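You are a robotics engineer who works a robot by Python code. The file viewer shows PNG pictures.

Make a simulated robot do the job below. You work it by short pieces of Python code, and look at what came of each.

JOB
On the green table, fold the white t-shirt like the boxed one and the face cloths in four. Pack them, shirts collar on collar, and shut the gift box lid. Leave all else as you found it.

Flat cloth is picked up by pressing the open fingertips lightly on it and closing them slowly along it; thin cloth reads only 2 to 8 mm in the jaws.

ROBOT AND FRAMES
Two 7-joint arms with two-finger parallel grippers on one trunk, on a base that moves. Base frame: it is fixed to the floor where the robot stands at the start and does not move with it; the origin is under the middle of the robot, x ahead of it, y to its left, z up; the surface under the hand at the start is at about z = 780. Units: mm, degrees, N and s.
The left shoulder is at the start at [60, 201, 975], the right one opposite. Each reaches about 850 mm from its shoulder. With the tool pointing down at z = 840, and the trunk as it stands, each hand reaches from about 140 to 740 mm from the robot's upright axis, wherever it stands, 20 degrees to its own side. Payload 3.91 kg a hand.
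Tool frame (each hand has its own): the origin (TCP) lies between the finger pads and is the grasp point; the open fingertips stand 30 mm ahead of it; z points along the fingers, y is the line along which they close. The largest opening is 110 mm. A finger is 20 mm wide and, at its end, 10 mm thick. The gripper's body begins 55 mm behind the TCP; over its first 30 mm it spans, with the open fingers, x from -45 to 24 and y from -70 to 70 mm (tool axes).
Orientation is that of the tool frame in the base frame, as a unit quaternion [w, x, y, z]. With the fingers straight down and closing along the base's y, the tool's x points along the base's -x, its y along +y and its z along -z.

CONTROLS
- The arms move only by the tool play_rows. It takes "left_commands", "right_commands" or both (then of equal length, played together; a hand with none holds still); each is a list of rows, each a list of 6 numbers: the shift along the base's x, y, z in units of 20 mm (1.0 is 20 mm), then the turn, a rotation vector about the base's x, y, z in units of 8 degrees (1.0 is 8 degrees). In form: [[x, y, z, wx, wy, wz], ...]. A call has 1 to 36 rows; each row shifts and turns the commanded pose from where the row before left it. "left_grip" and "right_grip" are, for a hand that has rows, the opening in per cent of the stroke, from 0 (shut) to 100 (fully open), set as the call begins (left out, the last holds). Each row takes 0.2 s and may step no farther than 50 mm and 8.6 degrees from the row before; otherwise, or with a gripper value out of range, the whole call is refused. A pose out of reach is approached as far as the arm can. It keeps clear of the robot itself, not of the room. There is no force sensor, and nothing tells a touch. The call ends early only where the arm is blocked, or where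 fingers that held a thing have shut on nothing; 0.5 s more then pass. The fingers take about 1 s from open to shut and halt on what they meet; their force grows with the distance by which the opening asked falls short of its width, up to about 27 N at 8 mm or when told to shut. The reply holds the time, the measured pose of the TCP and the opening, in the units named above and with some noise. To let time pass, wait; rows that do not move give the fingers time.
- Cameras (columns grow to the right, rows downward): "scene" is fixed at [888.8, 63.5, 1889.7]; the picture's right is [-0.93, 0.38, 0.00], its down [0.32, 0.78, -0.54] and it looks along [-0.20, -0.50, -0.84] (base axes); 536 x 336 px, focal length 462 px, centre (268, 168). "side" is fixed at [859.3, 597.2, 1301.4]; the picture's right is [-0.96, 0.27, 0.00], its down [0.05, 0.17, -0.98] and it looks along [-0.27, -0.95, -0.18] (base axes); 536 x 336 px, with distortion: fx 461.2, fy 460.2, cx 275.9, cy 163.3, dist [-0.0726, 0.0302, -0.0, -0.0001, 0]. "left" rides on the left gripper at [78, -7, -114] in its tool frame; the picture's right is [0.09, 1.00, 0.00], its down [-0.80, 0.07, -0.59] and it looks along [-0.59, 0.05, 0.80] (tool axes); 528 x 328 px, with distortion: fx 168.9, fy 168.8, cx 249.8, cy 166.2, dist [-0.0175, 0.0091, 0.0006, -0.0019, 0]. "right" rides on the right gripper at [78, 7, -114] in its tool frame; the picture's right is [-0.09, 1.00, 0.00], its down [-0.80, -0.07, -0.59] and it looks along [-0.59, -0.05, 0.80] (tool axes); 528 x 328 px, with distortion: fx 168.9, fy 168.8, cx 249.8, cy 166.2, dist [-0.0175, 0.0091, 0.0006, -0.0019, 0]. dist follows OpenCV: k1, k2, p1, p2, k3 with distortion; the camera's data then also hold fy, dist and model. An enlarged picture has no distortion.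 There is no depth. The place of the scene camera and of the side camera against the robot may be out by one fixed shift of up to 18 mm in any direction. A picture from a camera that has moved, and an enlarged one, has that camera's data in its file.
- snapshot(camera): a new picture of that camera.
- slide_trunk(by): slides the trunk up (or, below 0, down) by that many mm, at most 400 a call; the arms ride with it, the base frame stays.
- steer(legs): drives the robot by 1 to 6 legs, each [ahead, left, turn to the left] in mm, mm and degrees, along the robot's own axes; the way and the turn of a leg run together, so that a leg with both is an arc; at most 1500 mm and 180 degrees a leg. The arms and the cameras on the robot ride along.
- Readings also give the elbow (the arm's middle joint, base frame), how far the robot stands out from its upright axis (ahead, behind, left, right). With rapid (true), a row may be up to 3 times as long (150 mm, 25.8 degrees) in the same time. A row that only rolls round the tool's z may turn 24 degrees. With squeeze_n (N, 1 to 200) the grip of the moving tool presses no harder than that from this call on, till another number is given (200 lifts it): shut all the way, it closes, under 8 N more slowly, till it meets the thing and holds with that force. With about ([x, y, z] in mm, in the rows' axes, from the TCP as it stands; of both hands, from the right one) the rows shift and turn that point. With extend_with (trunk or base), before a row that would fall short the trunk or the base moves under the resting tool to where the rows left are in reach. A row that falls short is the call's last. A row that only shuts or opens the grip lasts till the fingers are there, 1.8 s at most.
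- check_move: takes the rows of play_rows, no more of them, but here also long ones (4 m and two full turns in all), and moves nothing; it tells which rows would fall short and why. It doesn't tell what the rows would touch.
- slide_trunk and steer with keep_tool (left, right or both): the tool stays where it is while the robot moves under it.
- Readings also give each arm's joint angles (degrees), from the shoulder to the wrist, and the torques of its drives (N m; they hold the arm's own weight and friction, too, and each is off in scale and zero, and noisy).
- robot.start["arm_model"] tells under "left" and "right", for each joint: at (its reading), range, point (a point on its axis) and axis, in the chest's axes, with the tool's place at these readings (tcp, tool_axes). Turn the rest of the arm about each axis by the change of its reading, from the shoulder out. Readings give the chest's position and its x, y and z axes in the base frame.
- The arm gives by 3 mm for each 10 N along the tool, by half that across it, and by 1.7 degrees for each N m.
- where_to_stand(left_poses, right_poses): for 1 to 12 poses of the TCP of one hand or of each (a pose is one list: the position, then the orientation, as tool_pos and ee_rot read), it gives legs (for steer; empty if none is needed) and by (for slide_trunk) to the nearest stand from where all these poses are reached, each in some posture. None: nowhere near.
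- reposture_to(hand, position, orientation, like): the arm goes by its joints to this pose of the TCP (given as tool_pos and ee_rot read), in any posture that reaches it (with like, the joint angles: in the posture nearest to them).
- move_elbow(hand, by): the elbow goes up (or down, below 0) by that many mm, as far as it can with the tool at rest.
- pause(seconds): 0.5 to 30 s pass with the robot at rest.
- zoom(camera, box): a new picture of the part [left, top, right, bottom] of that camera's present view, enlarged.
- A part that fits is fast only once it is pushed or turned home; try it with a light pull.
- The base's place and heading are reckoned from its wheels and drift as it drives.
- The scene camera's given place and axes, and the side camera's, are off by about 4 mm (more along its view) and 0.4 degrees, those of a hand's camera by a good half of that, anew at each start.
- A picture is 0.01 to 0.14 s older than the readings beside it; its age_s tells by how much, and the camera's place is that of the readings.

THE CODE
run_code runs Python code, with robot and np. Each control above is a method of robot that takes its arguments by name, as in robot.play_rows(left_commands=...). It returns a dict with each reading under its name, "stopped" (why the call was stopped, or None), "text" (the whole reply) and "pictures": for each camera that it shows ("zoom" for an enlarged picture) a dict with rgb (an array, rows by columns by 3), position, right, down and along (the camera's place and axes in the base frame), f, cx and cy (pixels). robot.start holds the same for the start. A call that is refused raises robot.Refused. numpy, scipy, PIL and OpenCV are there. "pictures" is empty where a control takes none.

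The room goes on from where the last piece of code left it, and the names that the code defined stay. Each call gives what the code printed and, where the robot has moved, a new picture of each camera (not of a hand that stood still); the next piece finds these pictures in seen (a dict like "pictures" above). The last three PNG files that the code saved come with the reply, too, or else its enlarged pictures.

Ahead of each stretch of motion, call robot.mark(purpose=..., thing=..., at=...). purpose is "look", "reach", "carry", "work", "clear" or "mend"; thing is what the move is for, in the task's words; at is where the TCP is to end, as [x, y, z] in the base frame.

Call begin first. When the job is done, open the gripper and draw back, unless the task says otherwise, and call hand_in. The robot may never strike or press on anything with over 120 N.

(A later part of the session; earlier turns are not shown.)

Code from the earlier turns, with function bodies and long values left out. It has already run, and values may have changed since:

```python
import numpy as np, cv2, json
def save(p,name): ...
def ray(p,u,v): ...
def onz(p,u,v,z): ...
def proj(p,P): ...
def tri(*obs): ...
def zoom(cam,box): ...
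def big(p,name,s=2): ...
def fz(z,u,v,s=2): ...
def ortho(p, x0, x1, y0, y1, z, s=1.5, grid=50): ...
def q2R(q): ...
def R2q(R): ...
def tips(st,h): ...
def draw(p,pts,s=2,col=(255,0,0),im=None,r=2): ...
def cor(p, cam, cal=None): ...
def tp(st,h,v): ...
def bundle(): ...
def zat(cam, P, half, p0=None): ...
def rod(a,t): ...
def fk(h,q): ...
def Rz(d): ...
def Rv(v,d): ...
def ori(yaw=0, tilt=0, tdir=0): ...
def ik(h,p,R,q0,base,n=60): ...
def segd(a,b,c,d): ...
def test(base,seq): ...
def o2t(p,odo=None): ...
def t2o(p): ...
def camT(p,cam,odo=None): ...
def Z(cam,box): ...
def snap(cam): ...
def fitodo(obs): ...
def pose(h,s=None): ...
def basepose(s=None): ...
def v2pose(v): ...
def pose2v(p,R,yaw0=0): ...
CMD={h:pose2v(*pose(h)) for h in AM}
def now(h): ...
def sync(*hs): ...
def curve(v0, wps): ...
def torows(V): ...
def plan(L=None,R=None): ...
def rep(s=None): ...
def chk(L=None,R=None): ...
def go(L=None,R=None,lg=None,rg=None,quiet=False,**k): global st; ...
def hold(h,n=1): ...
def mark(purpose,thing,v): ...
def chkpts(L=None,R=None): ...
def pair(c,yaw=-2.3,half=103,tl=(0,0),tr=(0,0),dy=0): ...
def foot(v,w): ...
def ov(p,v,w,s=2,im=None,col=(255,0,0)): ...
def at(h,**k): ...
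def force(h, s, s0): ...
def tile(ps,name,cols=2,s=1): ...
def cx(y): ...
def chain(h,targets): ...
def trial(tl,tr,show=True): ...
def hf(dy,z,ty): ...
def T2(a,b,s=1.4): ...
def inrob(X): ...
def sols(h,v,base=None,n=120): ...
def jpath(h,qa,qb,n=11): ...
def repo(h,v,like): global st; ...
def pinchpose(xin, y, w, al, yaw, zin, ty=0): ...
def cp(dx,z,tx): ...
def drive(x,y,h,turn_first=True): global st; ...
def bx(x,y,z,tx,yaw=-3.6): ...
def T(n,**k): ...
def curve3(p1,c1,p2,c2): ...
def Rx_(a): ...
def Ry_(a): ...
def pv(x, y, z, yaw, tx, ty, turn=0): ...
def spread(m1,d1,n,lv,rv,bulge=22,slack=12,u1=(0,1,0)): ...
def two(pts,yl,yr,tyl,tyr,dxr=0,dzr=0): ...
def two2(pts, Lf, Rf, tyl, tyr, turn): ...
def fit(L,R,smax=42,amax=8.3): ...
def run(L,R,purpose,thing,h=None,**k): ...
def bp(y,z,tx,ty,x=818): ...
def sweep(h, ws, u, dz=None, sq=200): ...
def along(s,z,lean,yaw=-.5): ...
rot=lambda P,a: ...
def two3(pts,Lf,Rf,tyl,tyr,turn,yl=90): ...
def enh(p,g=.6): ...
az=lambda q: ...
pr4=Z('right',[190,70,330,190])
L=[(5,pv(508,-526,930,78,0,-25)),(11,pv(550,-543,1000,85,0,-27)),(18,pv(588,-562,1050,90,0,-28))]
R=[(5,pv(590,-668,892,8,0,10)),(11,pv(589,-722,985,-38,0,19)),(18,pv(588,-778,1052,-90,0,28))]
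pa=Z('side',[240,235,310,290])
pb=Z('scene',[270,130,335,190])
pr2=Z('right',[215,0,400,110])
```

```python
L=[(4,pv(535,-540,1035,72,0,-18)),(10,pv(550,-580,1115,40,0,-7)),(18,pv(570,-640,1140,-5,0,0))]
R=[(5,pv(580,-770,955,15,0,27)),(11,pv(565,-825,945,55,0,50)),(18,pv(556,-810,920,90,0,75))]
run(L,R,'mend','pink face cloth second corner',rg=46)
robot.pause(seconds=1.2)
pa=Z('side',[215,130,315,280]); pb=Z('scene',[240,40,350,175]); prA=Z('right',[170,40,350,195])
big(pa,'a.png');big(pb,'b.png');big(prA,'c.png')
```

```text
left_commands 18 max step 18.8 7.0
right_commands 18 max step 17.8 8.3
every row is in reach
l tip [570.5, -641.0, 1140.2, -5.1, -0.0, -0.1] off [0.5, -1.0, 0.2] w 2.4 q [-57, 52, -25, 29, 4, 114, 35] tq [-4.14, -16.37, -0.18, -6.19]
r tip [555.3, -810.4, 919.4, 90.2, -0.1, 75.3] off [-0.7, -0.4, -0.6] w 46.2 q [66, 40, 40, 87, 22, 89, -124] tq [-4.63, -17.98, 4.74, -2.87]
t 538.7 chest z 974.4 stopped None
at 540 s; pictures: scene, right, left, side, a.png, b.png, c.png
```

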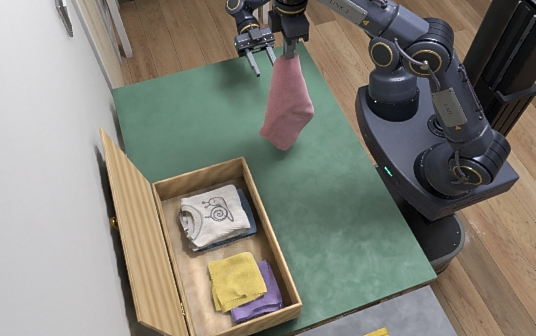

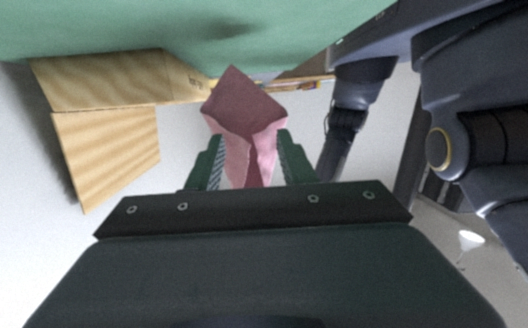

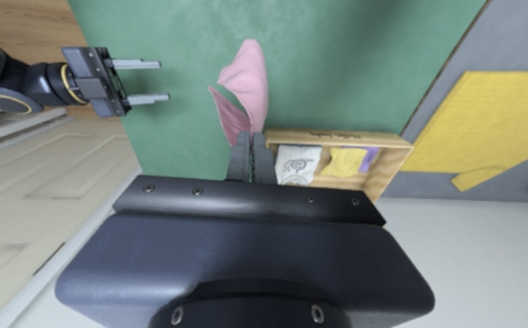

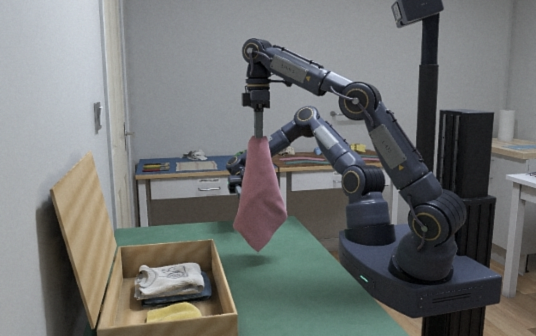

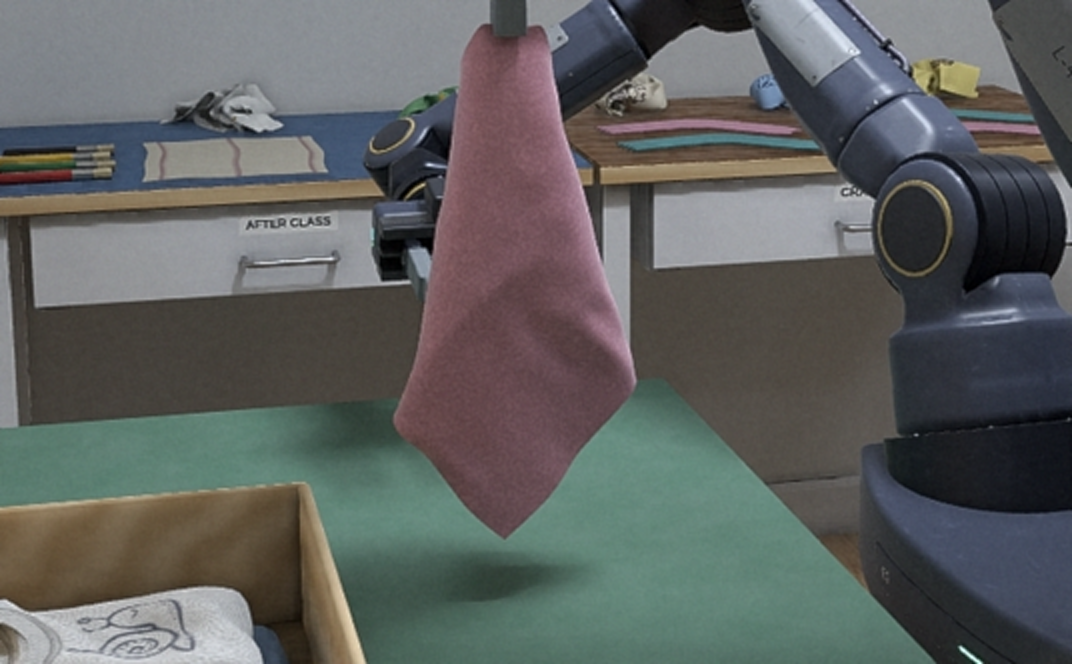

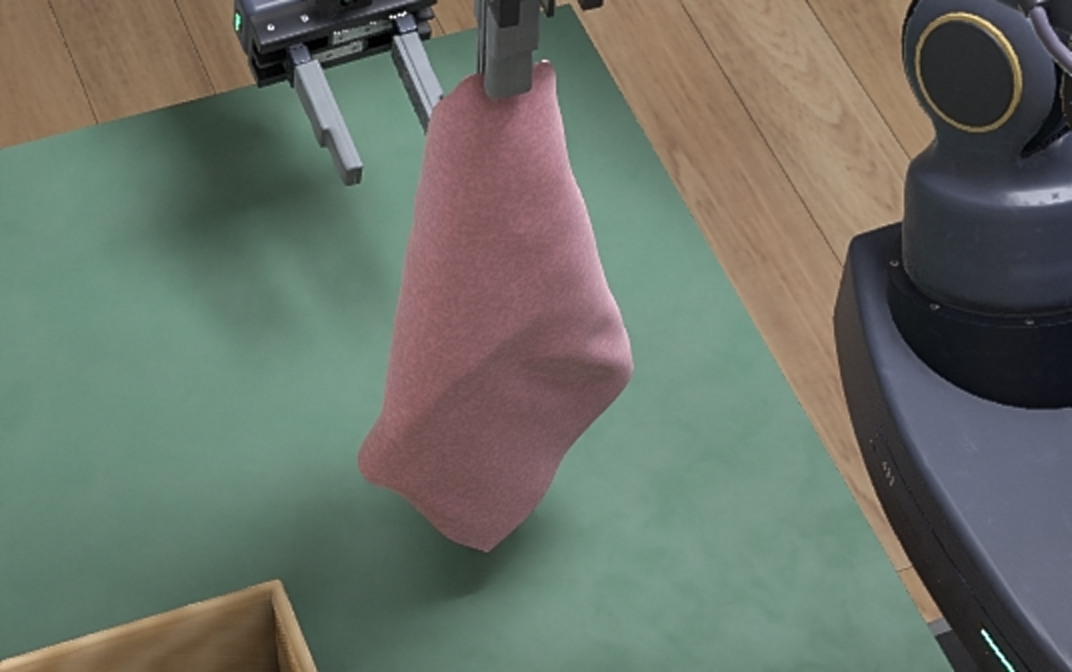

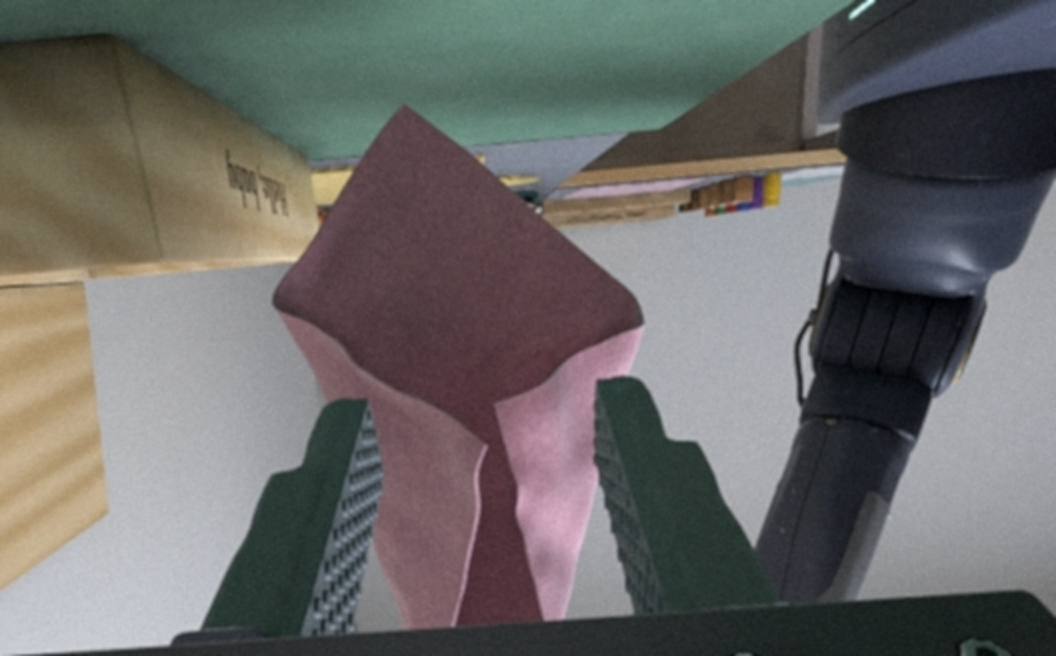

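```python
plA=Z('left',[185,30,295,150]);big(plA,'a.png')
print(plA['rgb'].shape)
```

```text
(328, 528, 3)
at 542 s; pictures: a.png
```

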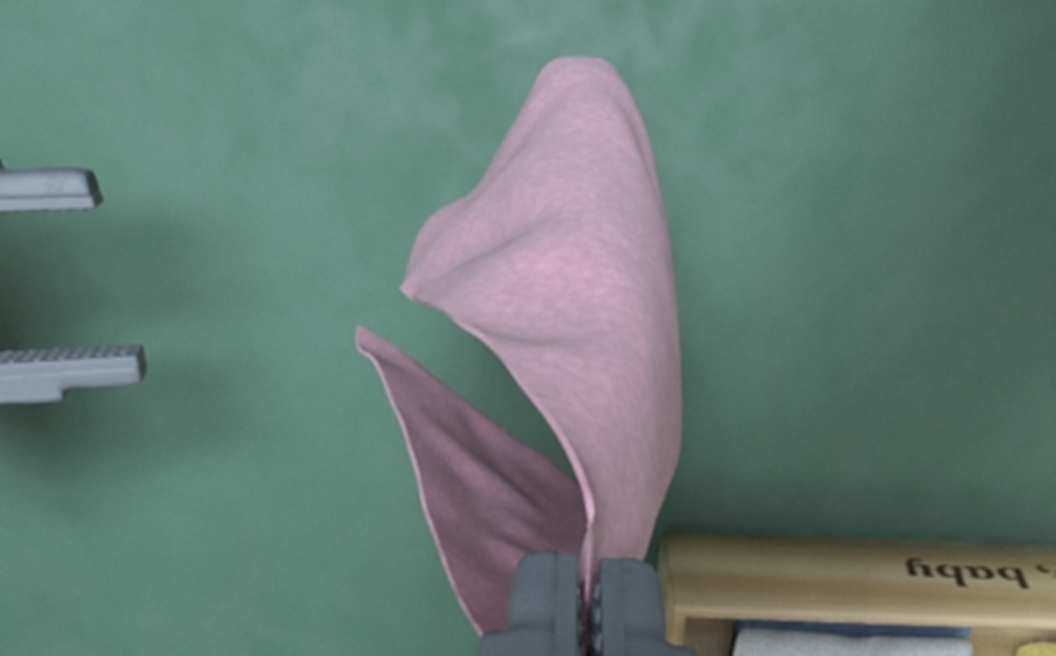

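```python
Ka=T('far flap corner (L1)',prA=(487,447),plA=(359,326))
Kb=T('near flap corner (L3)',prA=(496,403),plA=(401,288))
print('far flap lower edge')
ea=curve3(plA,[(359,326),(400,350),(450,388),(500,428),(550,462),(580,483)],prA,[(487,447),(450,413),(400,390),(357,362),(345,345),(300,320),(277,308)])
print('far flap hem')
eb=curve3(plA,[(358,342),(380,372),(405,435),(425,505)],prA,[(487,447),(478,470),(479,520),(468,570),(457,625)])
print('near flap lower edge')
ec=curve3(plA,[(401,288),(412,245),(435,213),(478,186),(510,130)],prA,[(496,403),(540,385),(570,355),(610,340),(642,325)])
tip=CMD['left'][:3];print(np.linalg.norm(Ka-tip),np.linalg.norm(Kb-tip))
```

```text
far flap corner (L1) [561.0, -718.0, 948.0] [3.4, 3.4]
near flap corner (L3) [554.0, -705.0, 935.0] [0.7, 0.7]
far flap lower edge
[ 567. -721.  936.] 0.1
[ 576. -708.  933.] 0.1
[ 590. -692.  929.] 0.1
[ 608. -675.  920.] 0.0
[ 626. -655.  908.] 0.1
[ 636. -643.  904.] 0.1
far flap hem
[ 563. -713.  976.] 0.1
[ 568. -703.  994.] 0.1
[ 577. -692. 1026.] 0.2
[ 585. -683. 1040.] 13.4
near flap lower edge
[ 554. -705.  935.] 1.4
[ 542. -700.  932.] 0.0
[ 533. -692.  928.] 0.1
[ 526. -677.  925.] 0.0
[ 510. -666.  921.] 0.1
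207.34286678145034 215.9622241040828
at 542 s; pictures: none, as the robot has not moved
```

```python
K=np.array([564.,-720.]);ud=np.array([np.cos(np.radians(55)),np.sin(np.radians(55))]);nr=np.array([ud[1],-ud[0]])
def rp(d,lat,z): p=K+d*ud+lat*nr;return pv(p[0],p[1],z,90,0,75,-35)
R=[(3,pv(548,-785,935,90,0,75,-15)),(7,rp(-18,8,952))]
run(None,R,'mend','pink face cloth second corner',rg=40)
prB=Z('right',[170,50,340,195]);plB=Z('left',[170,40,290,150])
big(prB,'a.png');big(plB,'b.png')
```

```text
right_commands 7 max step 16.2 6.1
every row is in reach
l tip [570.5, -641.0, 1139.9, -5.1, -0.0, -0.1] off [0.5, -1.0, -0.1] w 2.4 q [-57, 52, -25, 29, 4, 114, 35] tq [-4.66, -16.55, -0.47, -6.19]
r tip [559.4, -739.5, 952.3, 55.2, 42.7, 61.7] off [-0.9, -0.2, 0.3] w 40.1 q [81, 17, 49, 124, 60, 56, -138] tq [-2.02, -11.17, 3.68, -2.47]
t 544.6 chest z 974.4 stopped None
at 545 s; pictures: scene, right, side, a.png, b.png
```

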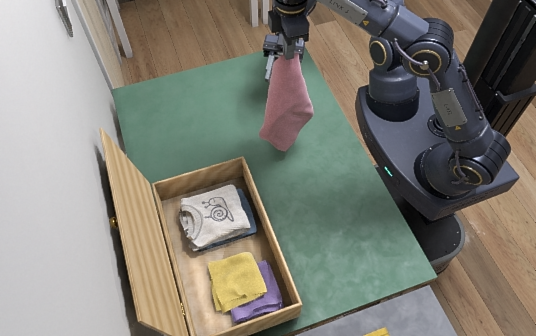

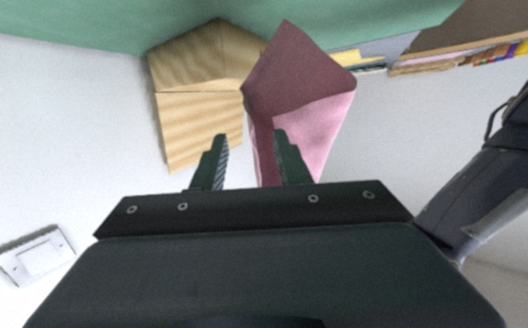

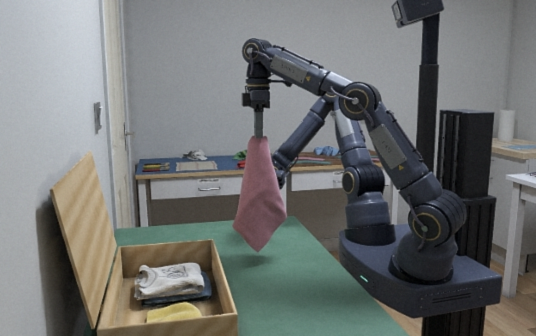

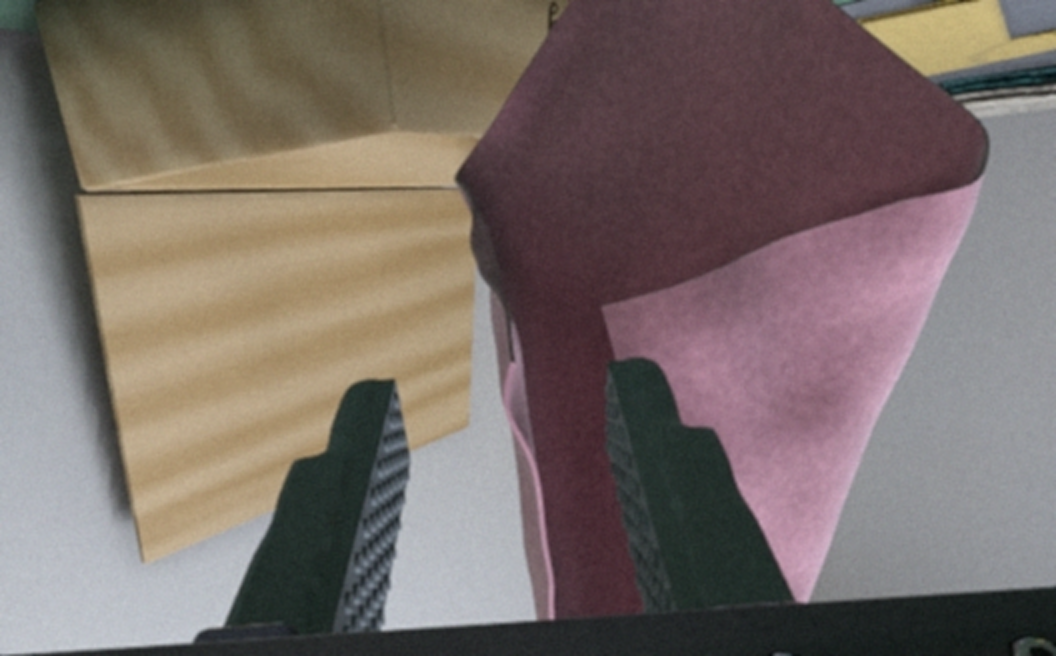

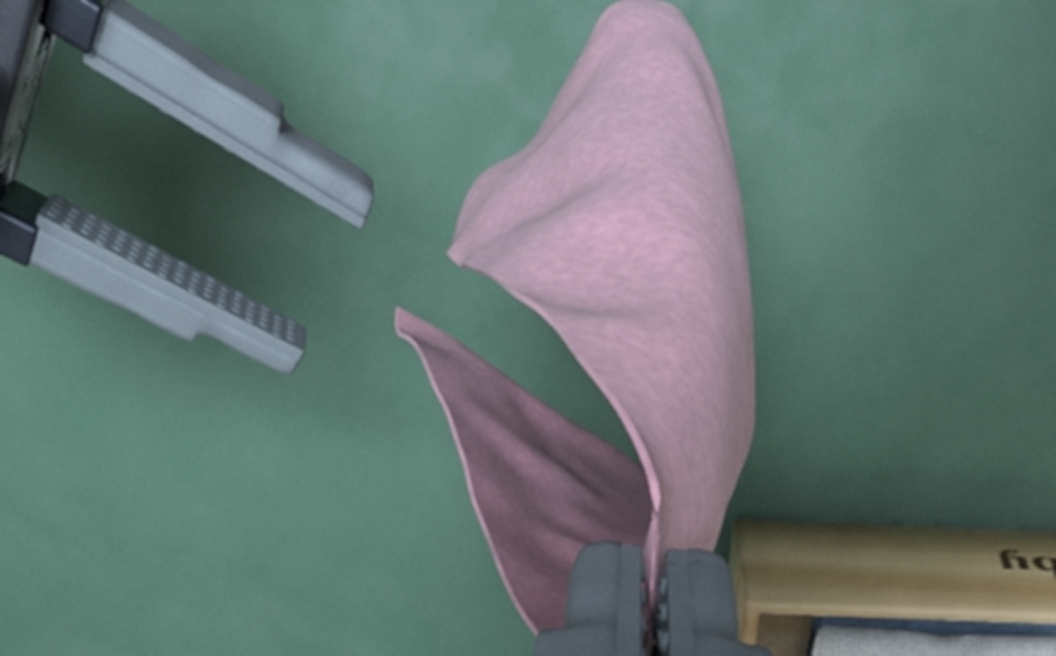

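```python
Ka=T('far corner',prB=(512,362),plB=(397,308));Kb=T('near corner',prB=(602,305),plB=(446,253))
for P in(Ka,Kb): print('depth',((P[:2]-K)@ud).round(1),'lat',((P[:2]-K)@nr).round(1))
d0=(Ka[:2]-K)@ud;zc=Ka[2]+5
R=[(2,rp(d0,12,zc+4)),(5,rp(d0+27,12,zc))]
run(None,R,'mend','pink face cloth second corner')
prB=Z('right',[170,50,340,195]);plB=Z('left',[170,40,290,150])
big(prB,'a.png');big(plB,'b.png')
```

```text
far corner [569.0, -722.0, 945.0] [0.2, 0.2]
near corner [554.0, -706.0, 935.0] [0.0, 0.0]
depth 1.4 lat 4.9
depth 6.1 lat -15.9
right_commands 5 max step 11.0 0.0
every row is in reach
l tip [570.5, -641.1, 1139.9, -5.1, -0.0, -0.1] off [0.5, -1.1, -0.1] w 2.4 q [-57, 52, -25, 29, 4, 114, 35] tq [-4.69, -16.53, -0.4, -6.21]
r tip [589.8, -703.2, 950.5, 54.7, 43.2, 61.5] off [-0.3, 0.4, 0.2] w 40.1 q [73, 22, 51, 124, 64, 46, -138] tq [-2.89, -11.97, 3.95, -3.07]
t 546.0 chest z 974.4 stopped None
at 546 s; pictures: scene, right, side, a.png, b.png
```

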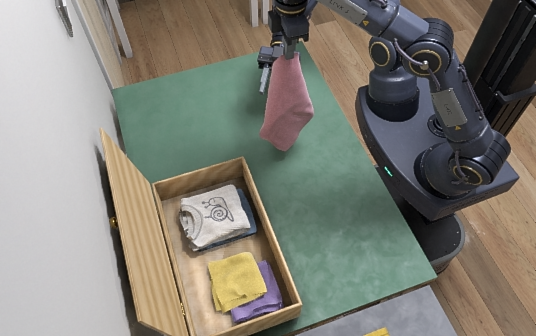

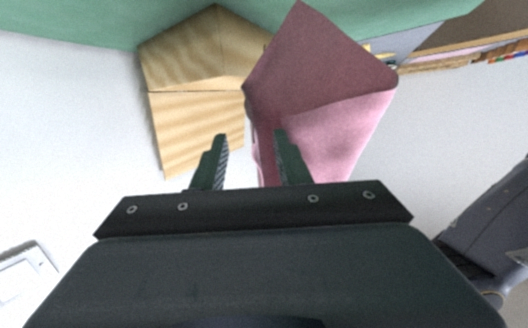

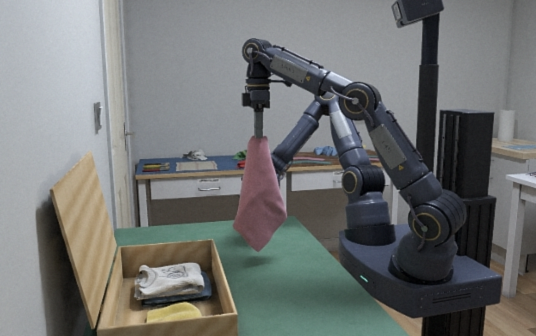

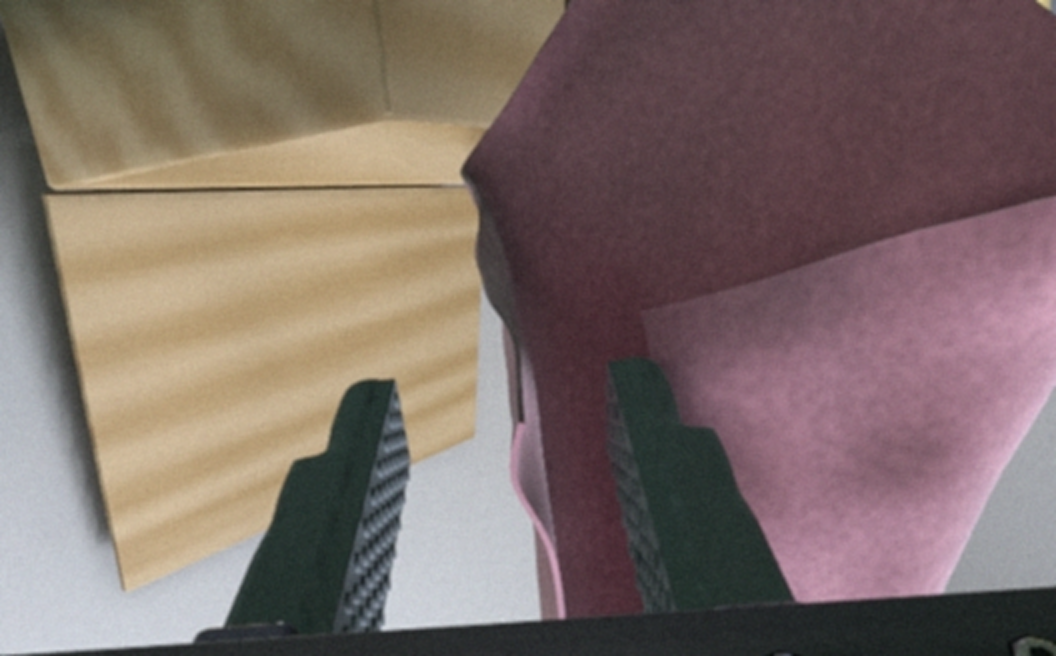

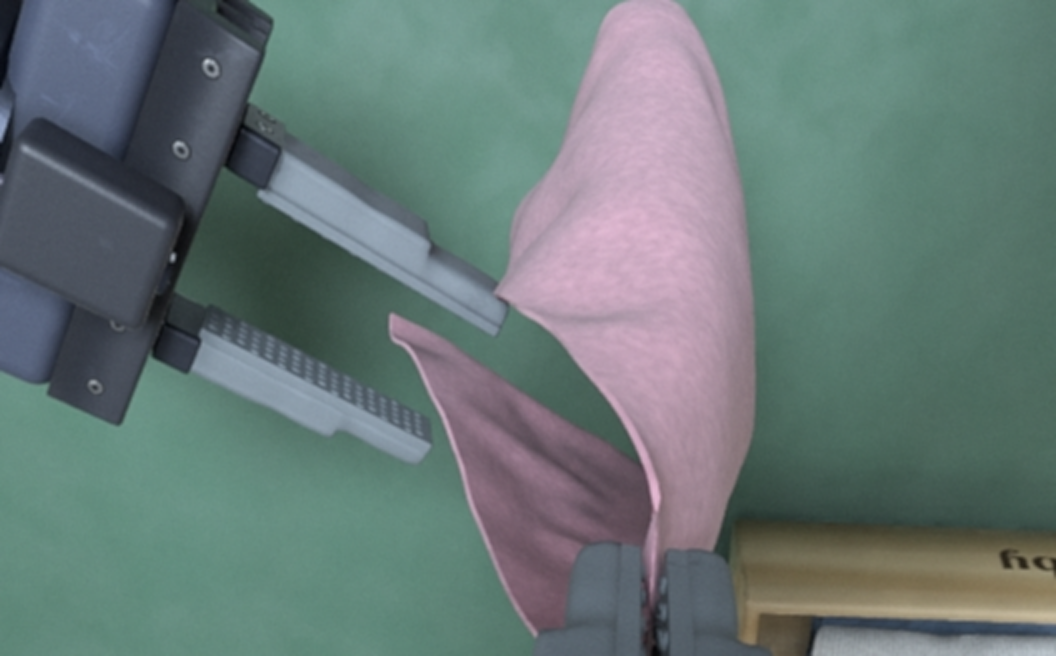

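```python
mark('mend','pink face cloth second corner',rp(d0+27,9,zc))
go(None,[(2,rp(d0+27,9,zc))],rg=0,squeeze_n=200)
prB=Z('right',[170,50,340,195]);plB=Z('left',[170,40,290,150])
big(prB,'a.png');big(plB,'b.png')
print(np.linalg.norm(CMD['left'][:3]-CMD['right'][:3]))
u1=np.array([0,1,.04]);u1/=np.linalg.norm(u1)
L,R=spread((590,-672,1046),208,18,(-90,0,-28),(90,0,-2),u1=u1)
c=chk(L,R)
```

```text
l tip [570.5, -641.1, 1139.9, -5.1, -0.0, -0.1] off [0.5, -1.1, -0.1] w 2.4 q [-57, 52, -25, 29, 4, 114, 35] tq [-4.68, -16.27, -0.45, -6.25]
r tip [587.0, -701.6, 950.9, 55.1, 43.3, 61.6] off [-0.7, 0.3, 0.5] w 2.0 q [74, 21, 51, 125, 65, 46, -139] tq [-3.15, -10.69, 4.12, -2.66]
t 547.0 chest z 974.4 stopped None
200.24647265026897
left_commands 18 max step 12.6 7.7
right_commands 18 max step 12.6 7.2
every row is in reach
at 548 s; pictures: scene, right, side, a.png, b.png
```

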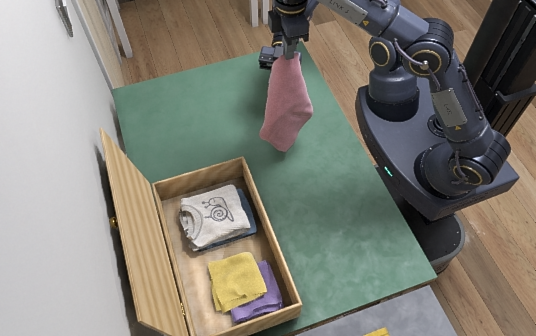

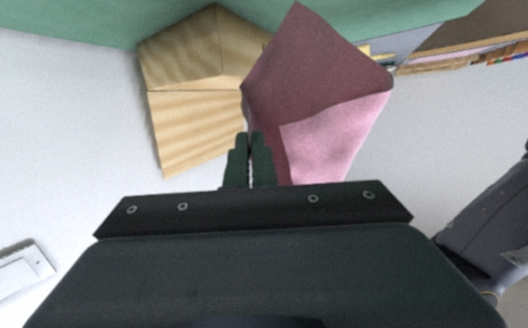

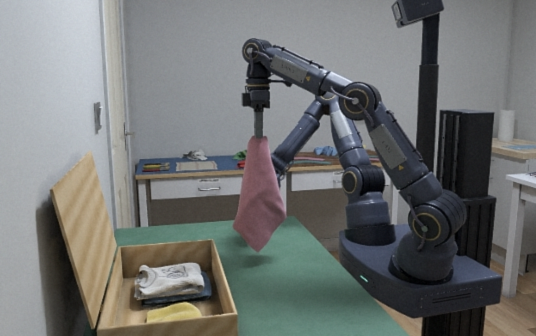

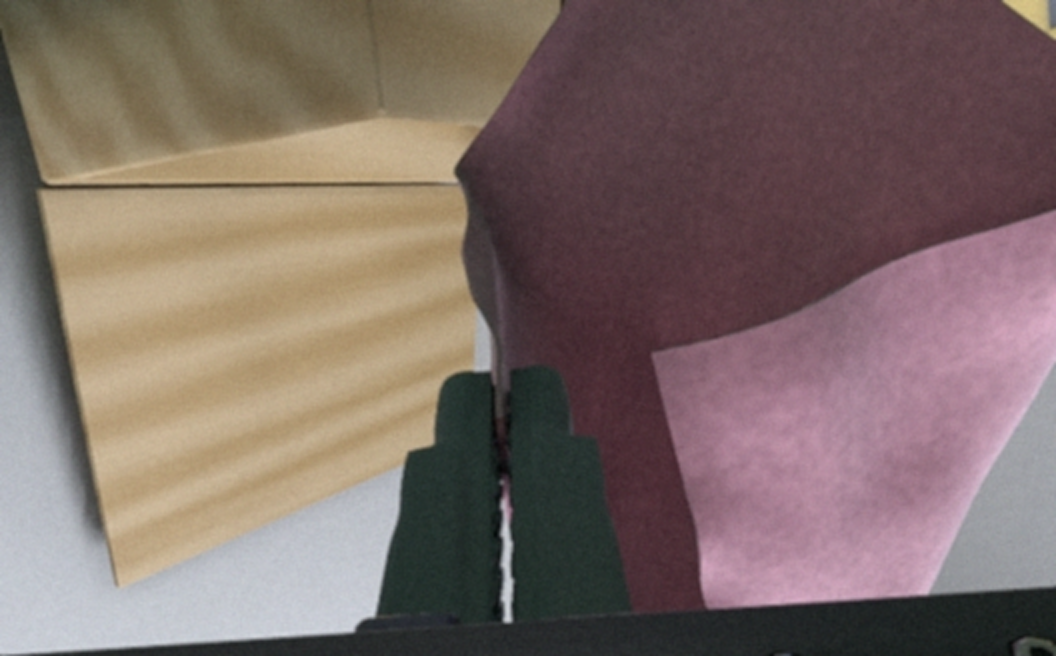

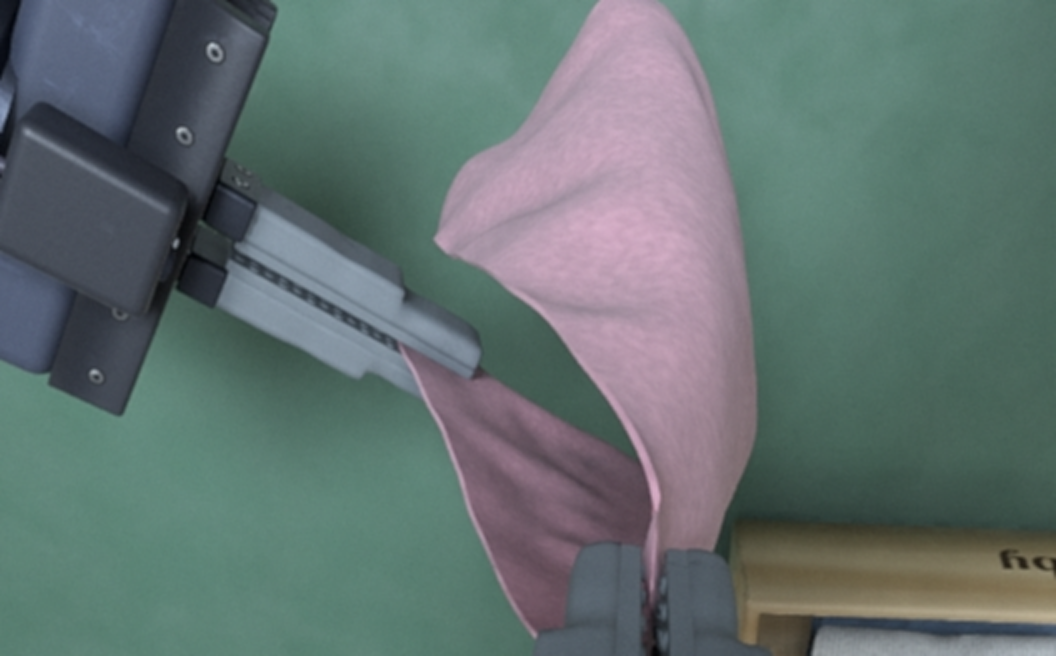

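```python
mark('mend','pink face cloth',R[-1][1]); go(L,R)
robot.pause(seconds=1.0)
pa=Z('side',[215,150,315,280]); pb=Z('scene',[240,40,350,175])
big(pa,'a.png');big(pb,'b.png')
tile([Z('left',[190,20,330,160]),Z('right',[190,40,330,180])],'c.png',cols=2,s=1)
```

```text
l tip [590.5, -568.3, 1050.4, -90.2, -0.0, -27.8] off [0.5, -0.2, 0.2] w 2.4 q [-36, 26, -7, 80, 10, 70, -64] tq [-4.36, -11.13, 1.61, -7.18]
r tip [589.4, -775.2, 1042.0, 90.1, -0.1, -2.0] off [-0.6, 0.7, 0.2] w 2.0 q [32, 20, 56, 82, -36, 96, -68] tq [-5.36, -12.59, 3.81, -5.35]
t 551.8 chest z 974.1 stopped None
at 553 s; pictures: scene, right, left, side, a.png, b.png, c.png
```

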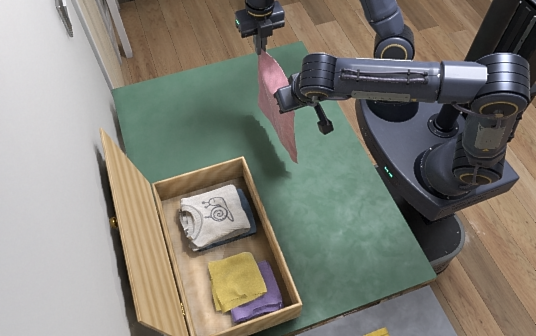

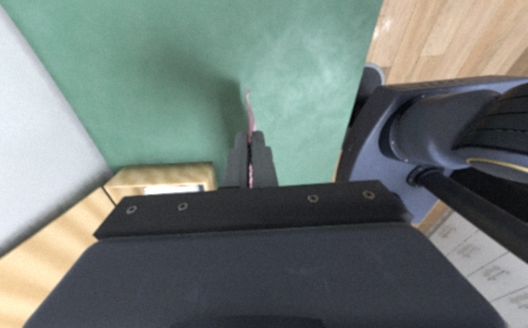

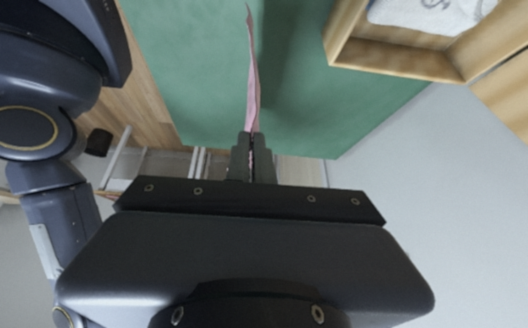

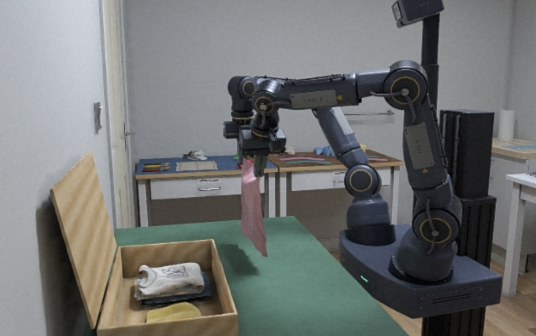

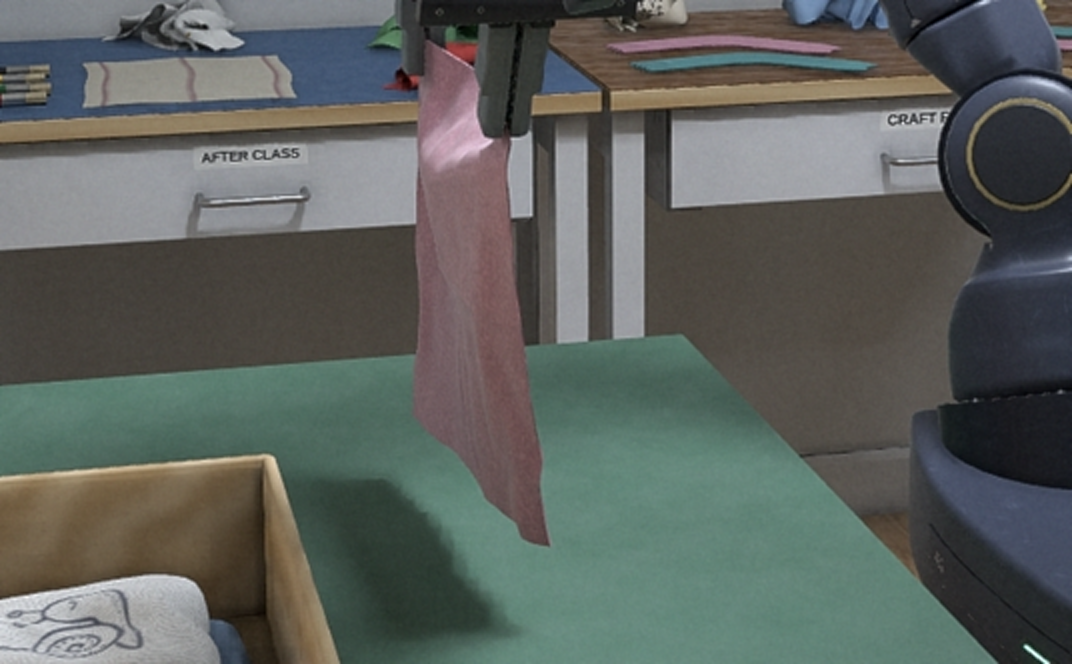

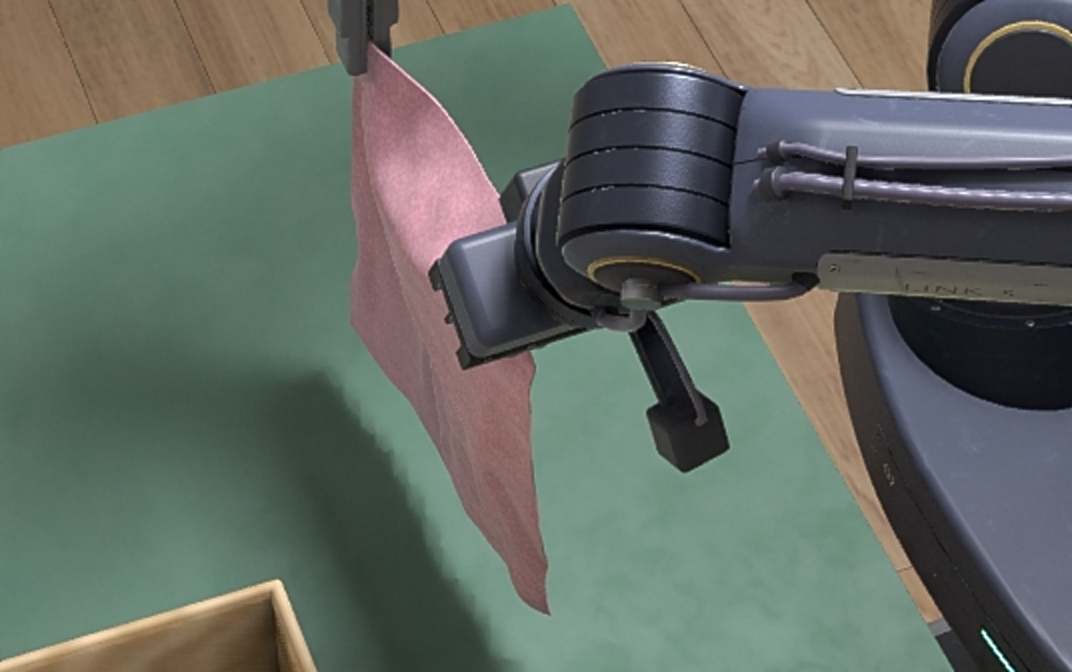

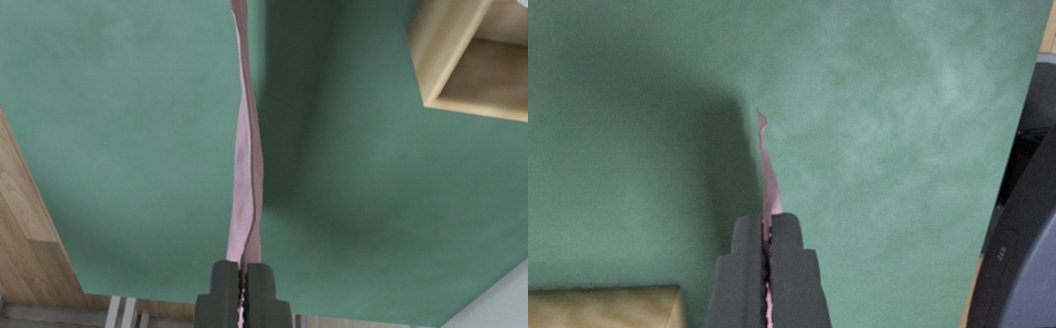

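```python
a=T('left low',pa=(549,546),pb=(550,614));b=T('right low',pa=(416,415),pb=(352,324))
dl=1050-a[2];dr=1042-b[2];print(dl,dr)
ol,orr=np.clip(dl-228,-8,8),np.clip(dr-228,-10,8)
pts=[(3,587,1032,2),(6,555,990,3),(11,485,930,4),(16,420,890,4)]
L=[(k,pv(x,-565,z+ol,-90,tx,-28)) for k,x,z,tx in pts];R=[(k,pv(x,-779,z+orr,90,tx,-2)) for k,x,z,tx in pts]
run(L,R,'work','pink face cloth')
pa=Z('side',[230,215,320,280]); pb=Z('scene',[255,90,345,180]);pl=snap('left');pr=snap('right')
big(pa,'a.png');big(pb,'b.png')
pz=Z('side',[285,195,335,240]); big(pz,'c.png')
```

```text
left low [572.0, -549.0, 821.0] [0.2, 0.2]
right low [595.0, -789.0, 817.0] [0.7, 0.7]
229.40536424568256 224.64596801524408
left_commands 16 max step 20.0 0.8
right_commands 16 max step 20.2 0.8
every row is in reach
l tip [419.6, -564.5, 891.4, -91.2, 3.4, -28.1] off [-0.4, 0.5, -0.0] w 2.4 q [-43, 15, -2, 131, 10, 27, -60] tq [-2.74, -6.18, 1.08, -5.24]
r tip [419.2, -777.8, 886.3, 90.1, 3.8, -1.7] off [-0.8, 1.2, -0.4] w 2.0 q [51, -15, 44, 135, -14, 50, -90] tq [-0.58, -3.59, 1.25, -5.23]
t 557.0 chest z 974.5 stopped None
at 557 s; pictures: scene, right, left, side, a.png, b.png, c.png
```

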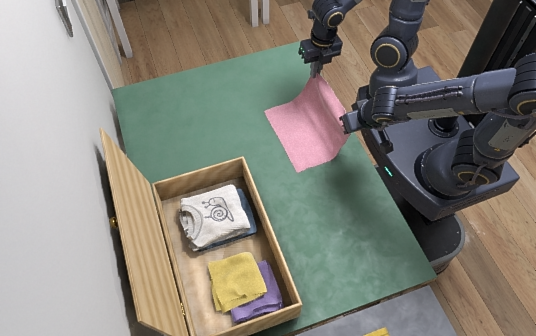

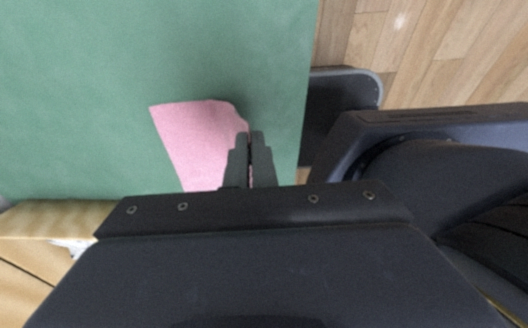

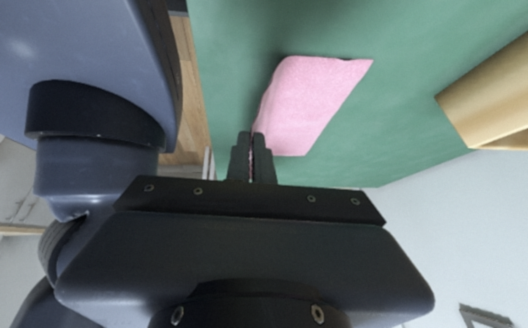

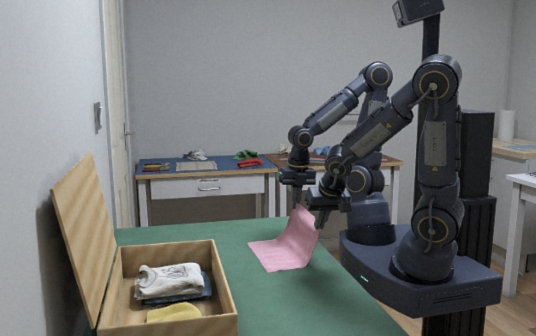

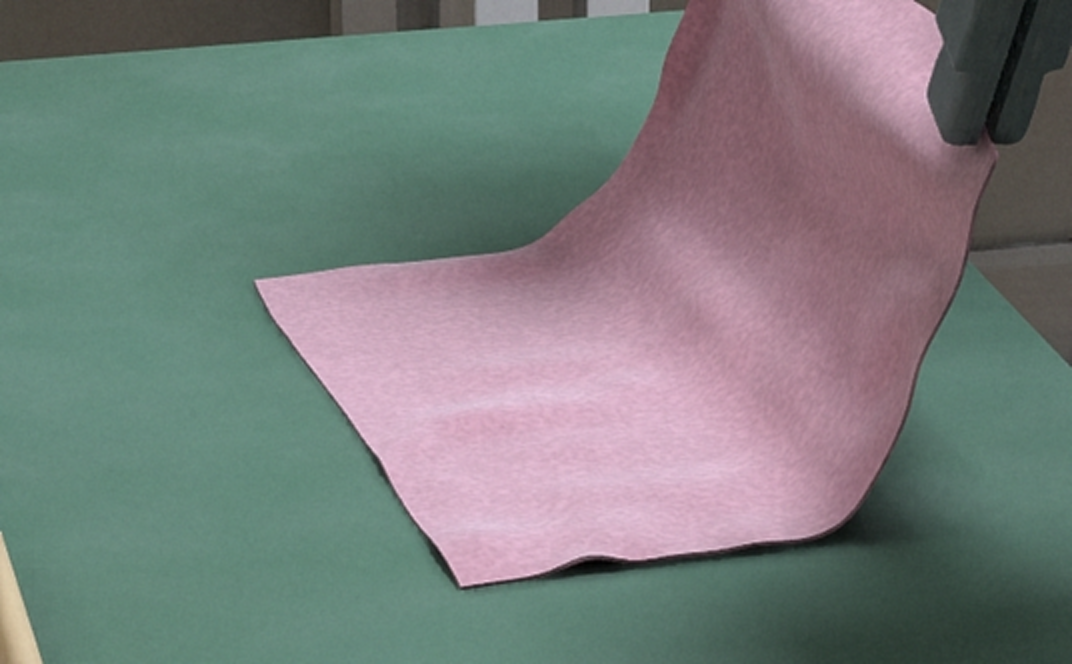

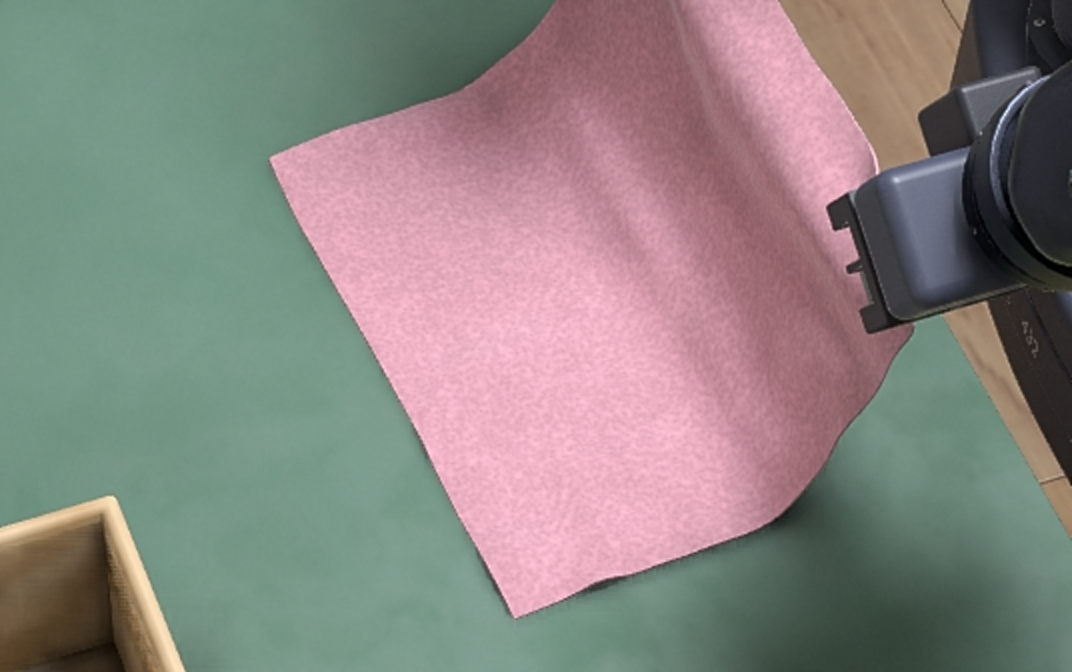

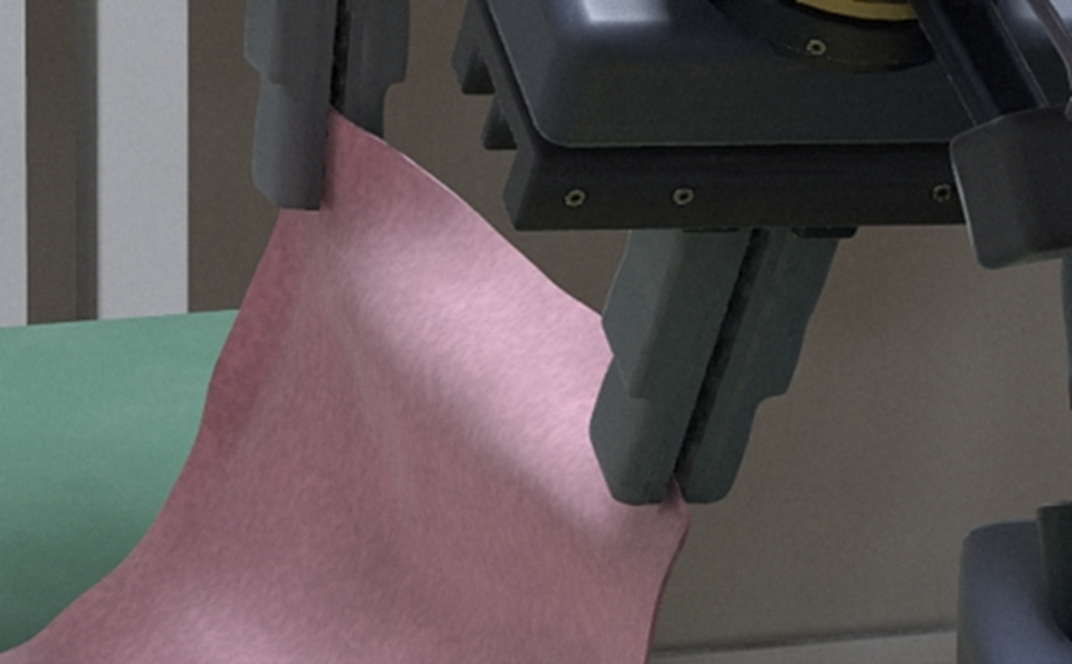

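```python
C=onz(*fz(pb,516,617),781.5);D=onz(*fz(pb,270,159),782)
print(C.round(1),D.round(1),onz(pl,373,59,781.5).round(1),onz(pr,149,107,782).round(1))
T('C',pa=(462,586),pb=(516,617));T('D',pa=(255,280),pb=(270,159))
Lf=(C[0]-16.5,C[1]-1-13);Rf=(D[0]-20.5,D[1]-1+11);print(Lf,Rf,Lf[1]-Rf[1])
L,R=two3([(5,-95,882,-8,.5,2),(10,-35,842,-20,.9,1),(14,0,797,-28,1,1)],Lf,Rf,-26,-2,0,yl=-90)
run(L,R,'work','pink face cloth')
pa=Z('side',[230,215,320,280]); pb=Z('scene',[255,90,345,180])
big(pa,'a.png');big(pb,'b.png')
tile([Z('left',[170,40,350,190]),Z('right',[170,60,350,190])],'c.png',cols=2,s=1)
```

```text
[ 573.1 -543.5  781.5] [ 576.7 -786.5  782. ] [ 570.3 -545.4  781.5] [ 574.  -789.2  782. ]
C [572.0, -546.0, 777.0] [0.1, 0.1]
D [575.0, -789.0, 778.0] [0.1, 0.1]
(np.float64(556.6293858186574), np.float64(-557.5298730896837)) (np.float64(556.2423862835954), np.float64(-776.5072013981955)) 218.9773283085118
left_commands 14 max step 18.4 2.8
right_commands 14 max step 18.5 2.8
every row is in reach
l tip [556.8, -558.4, 797.5, -83.2, -26.0, -27.2] off [0.2, -0.9, -0.5] w 2.4 q [-19, 53, -4, 88, 20, 63, -76] tq [-5.8, -17.52, 0.83, -3.92]
r tip [555.2, -775.8, 795.2, 90.4, -27.9, -2.0] off [-1.1, 0.7, -0.8] w 2.0 q [31, 49, 41, 90, -45, 90, -61] tq [-6.08, -18.45, 4.11, -2.87]
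t 560.2 chest z 974.1 stopped None
at 560 s; pictures: scene, right, left, side, a.png, b.png, c.png
```

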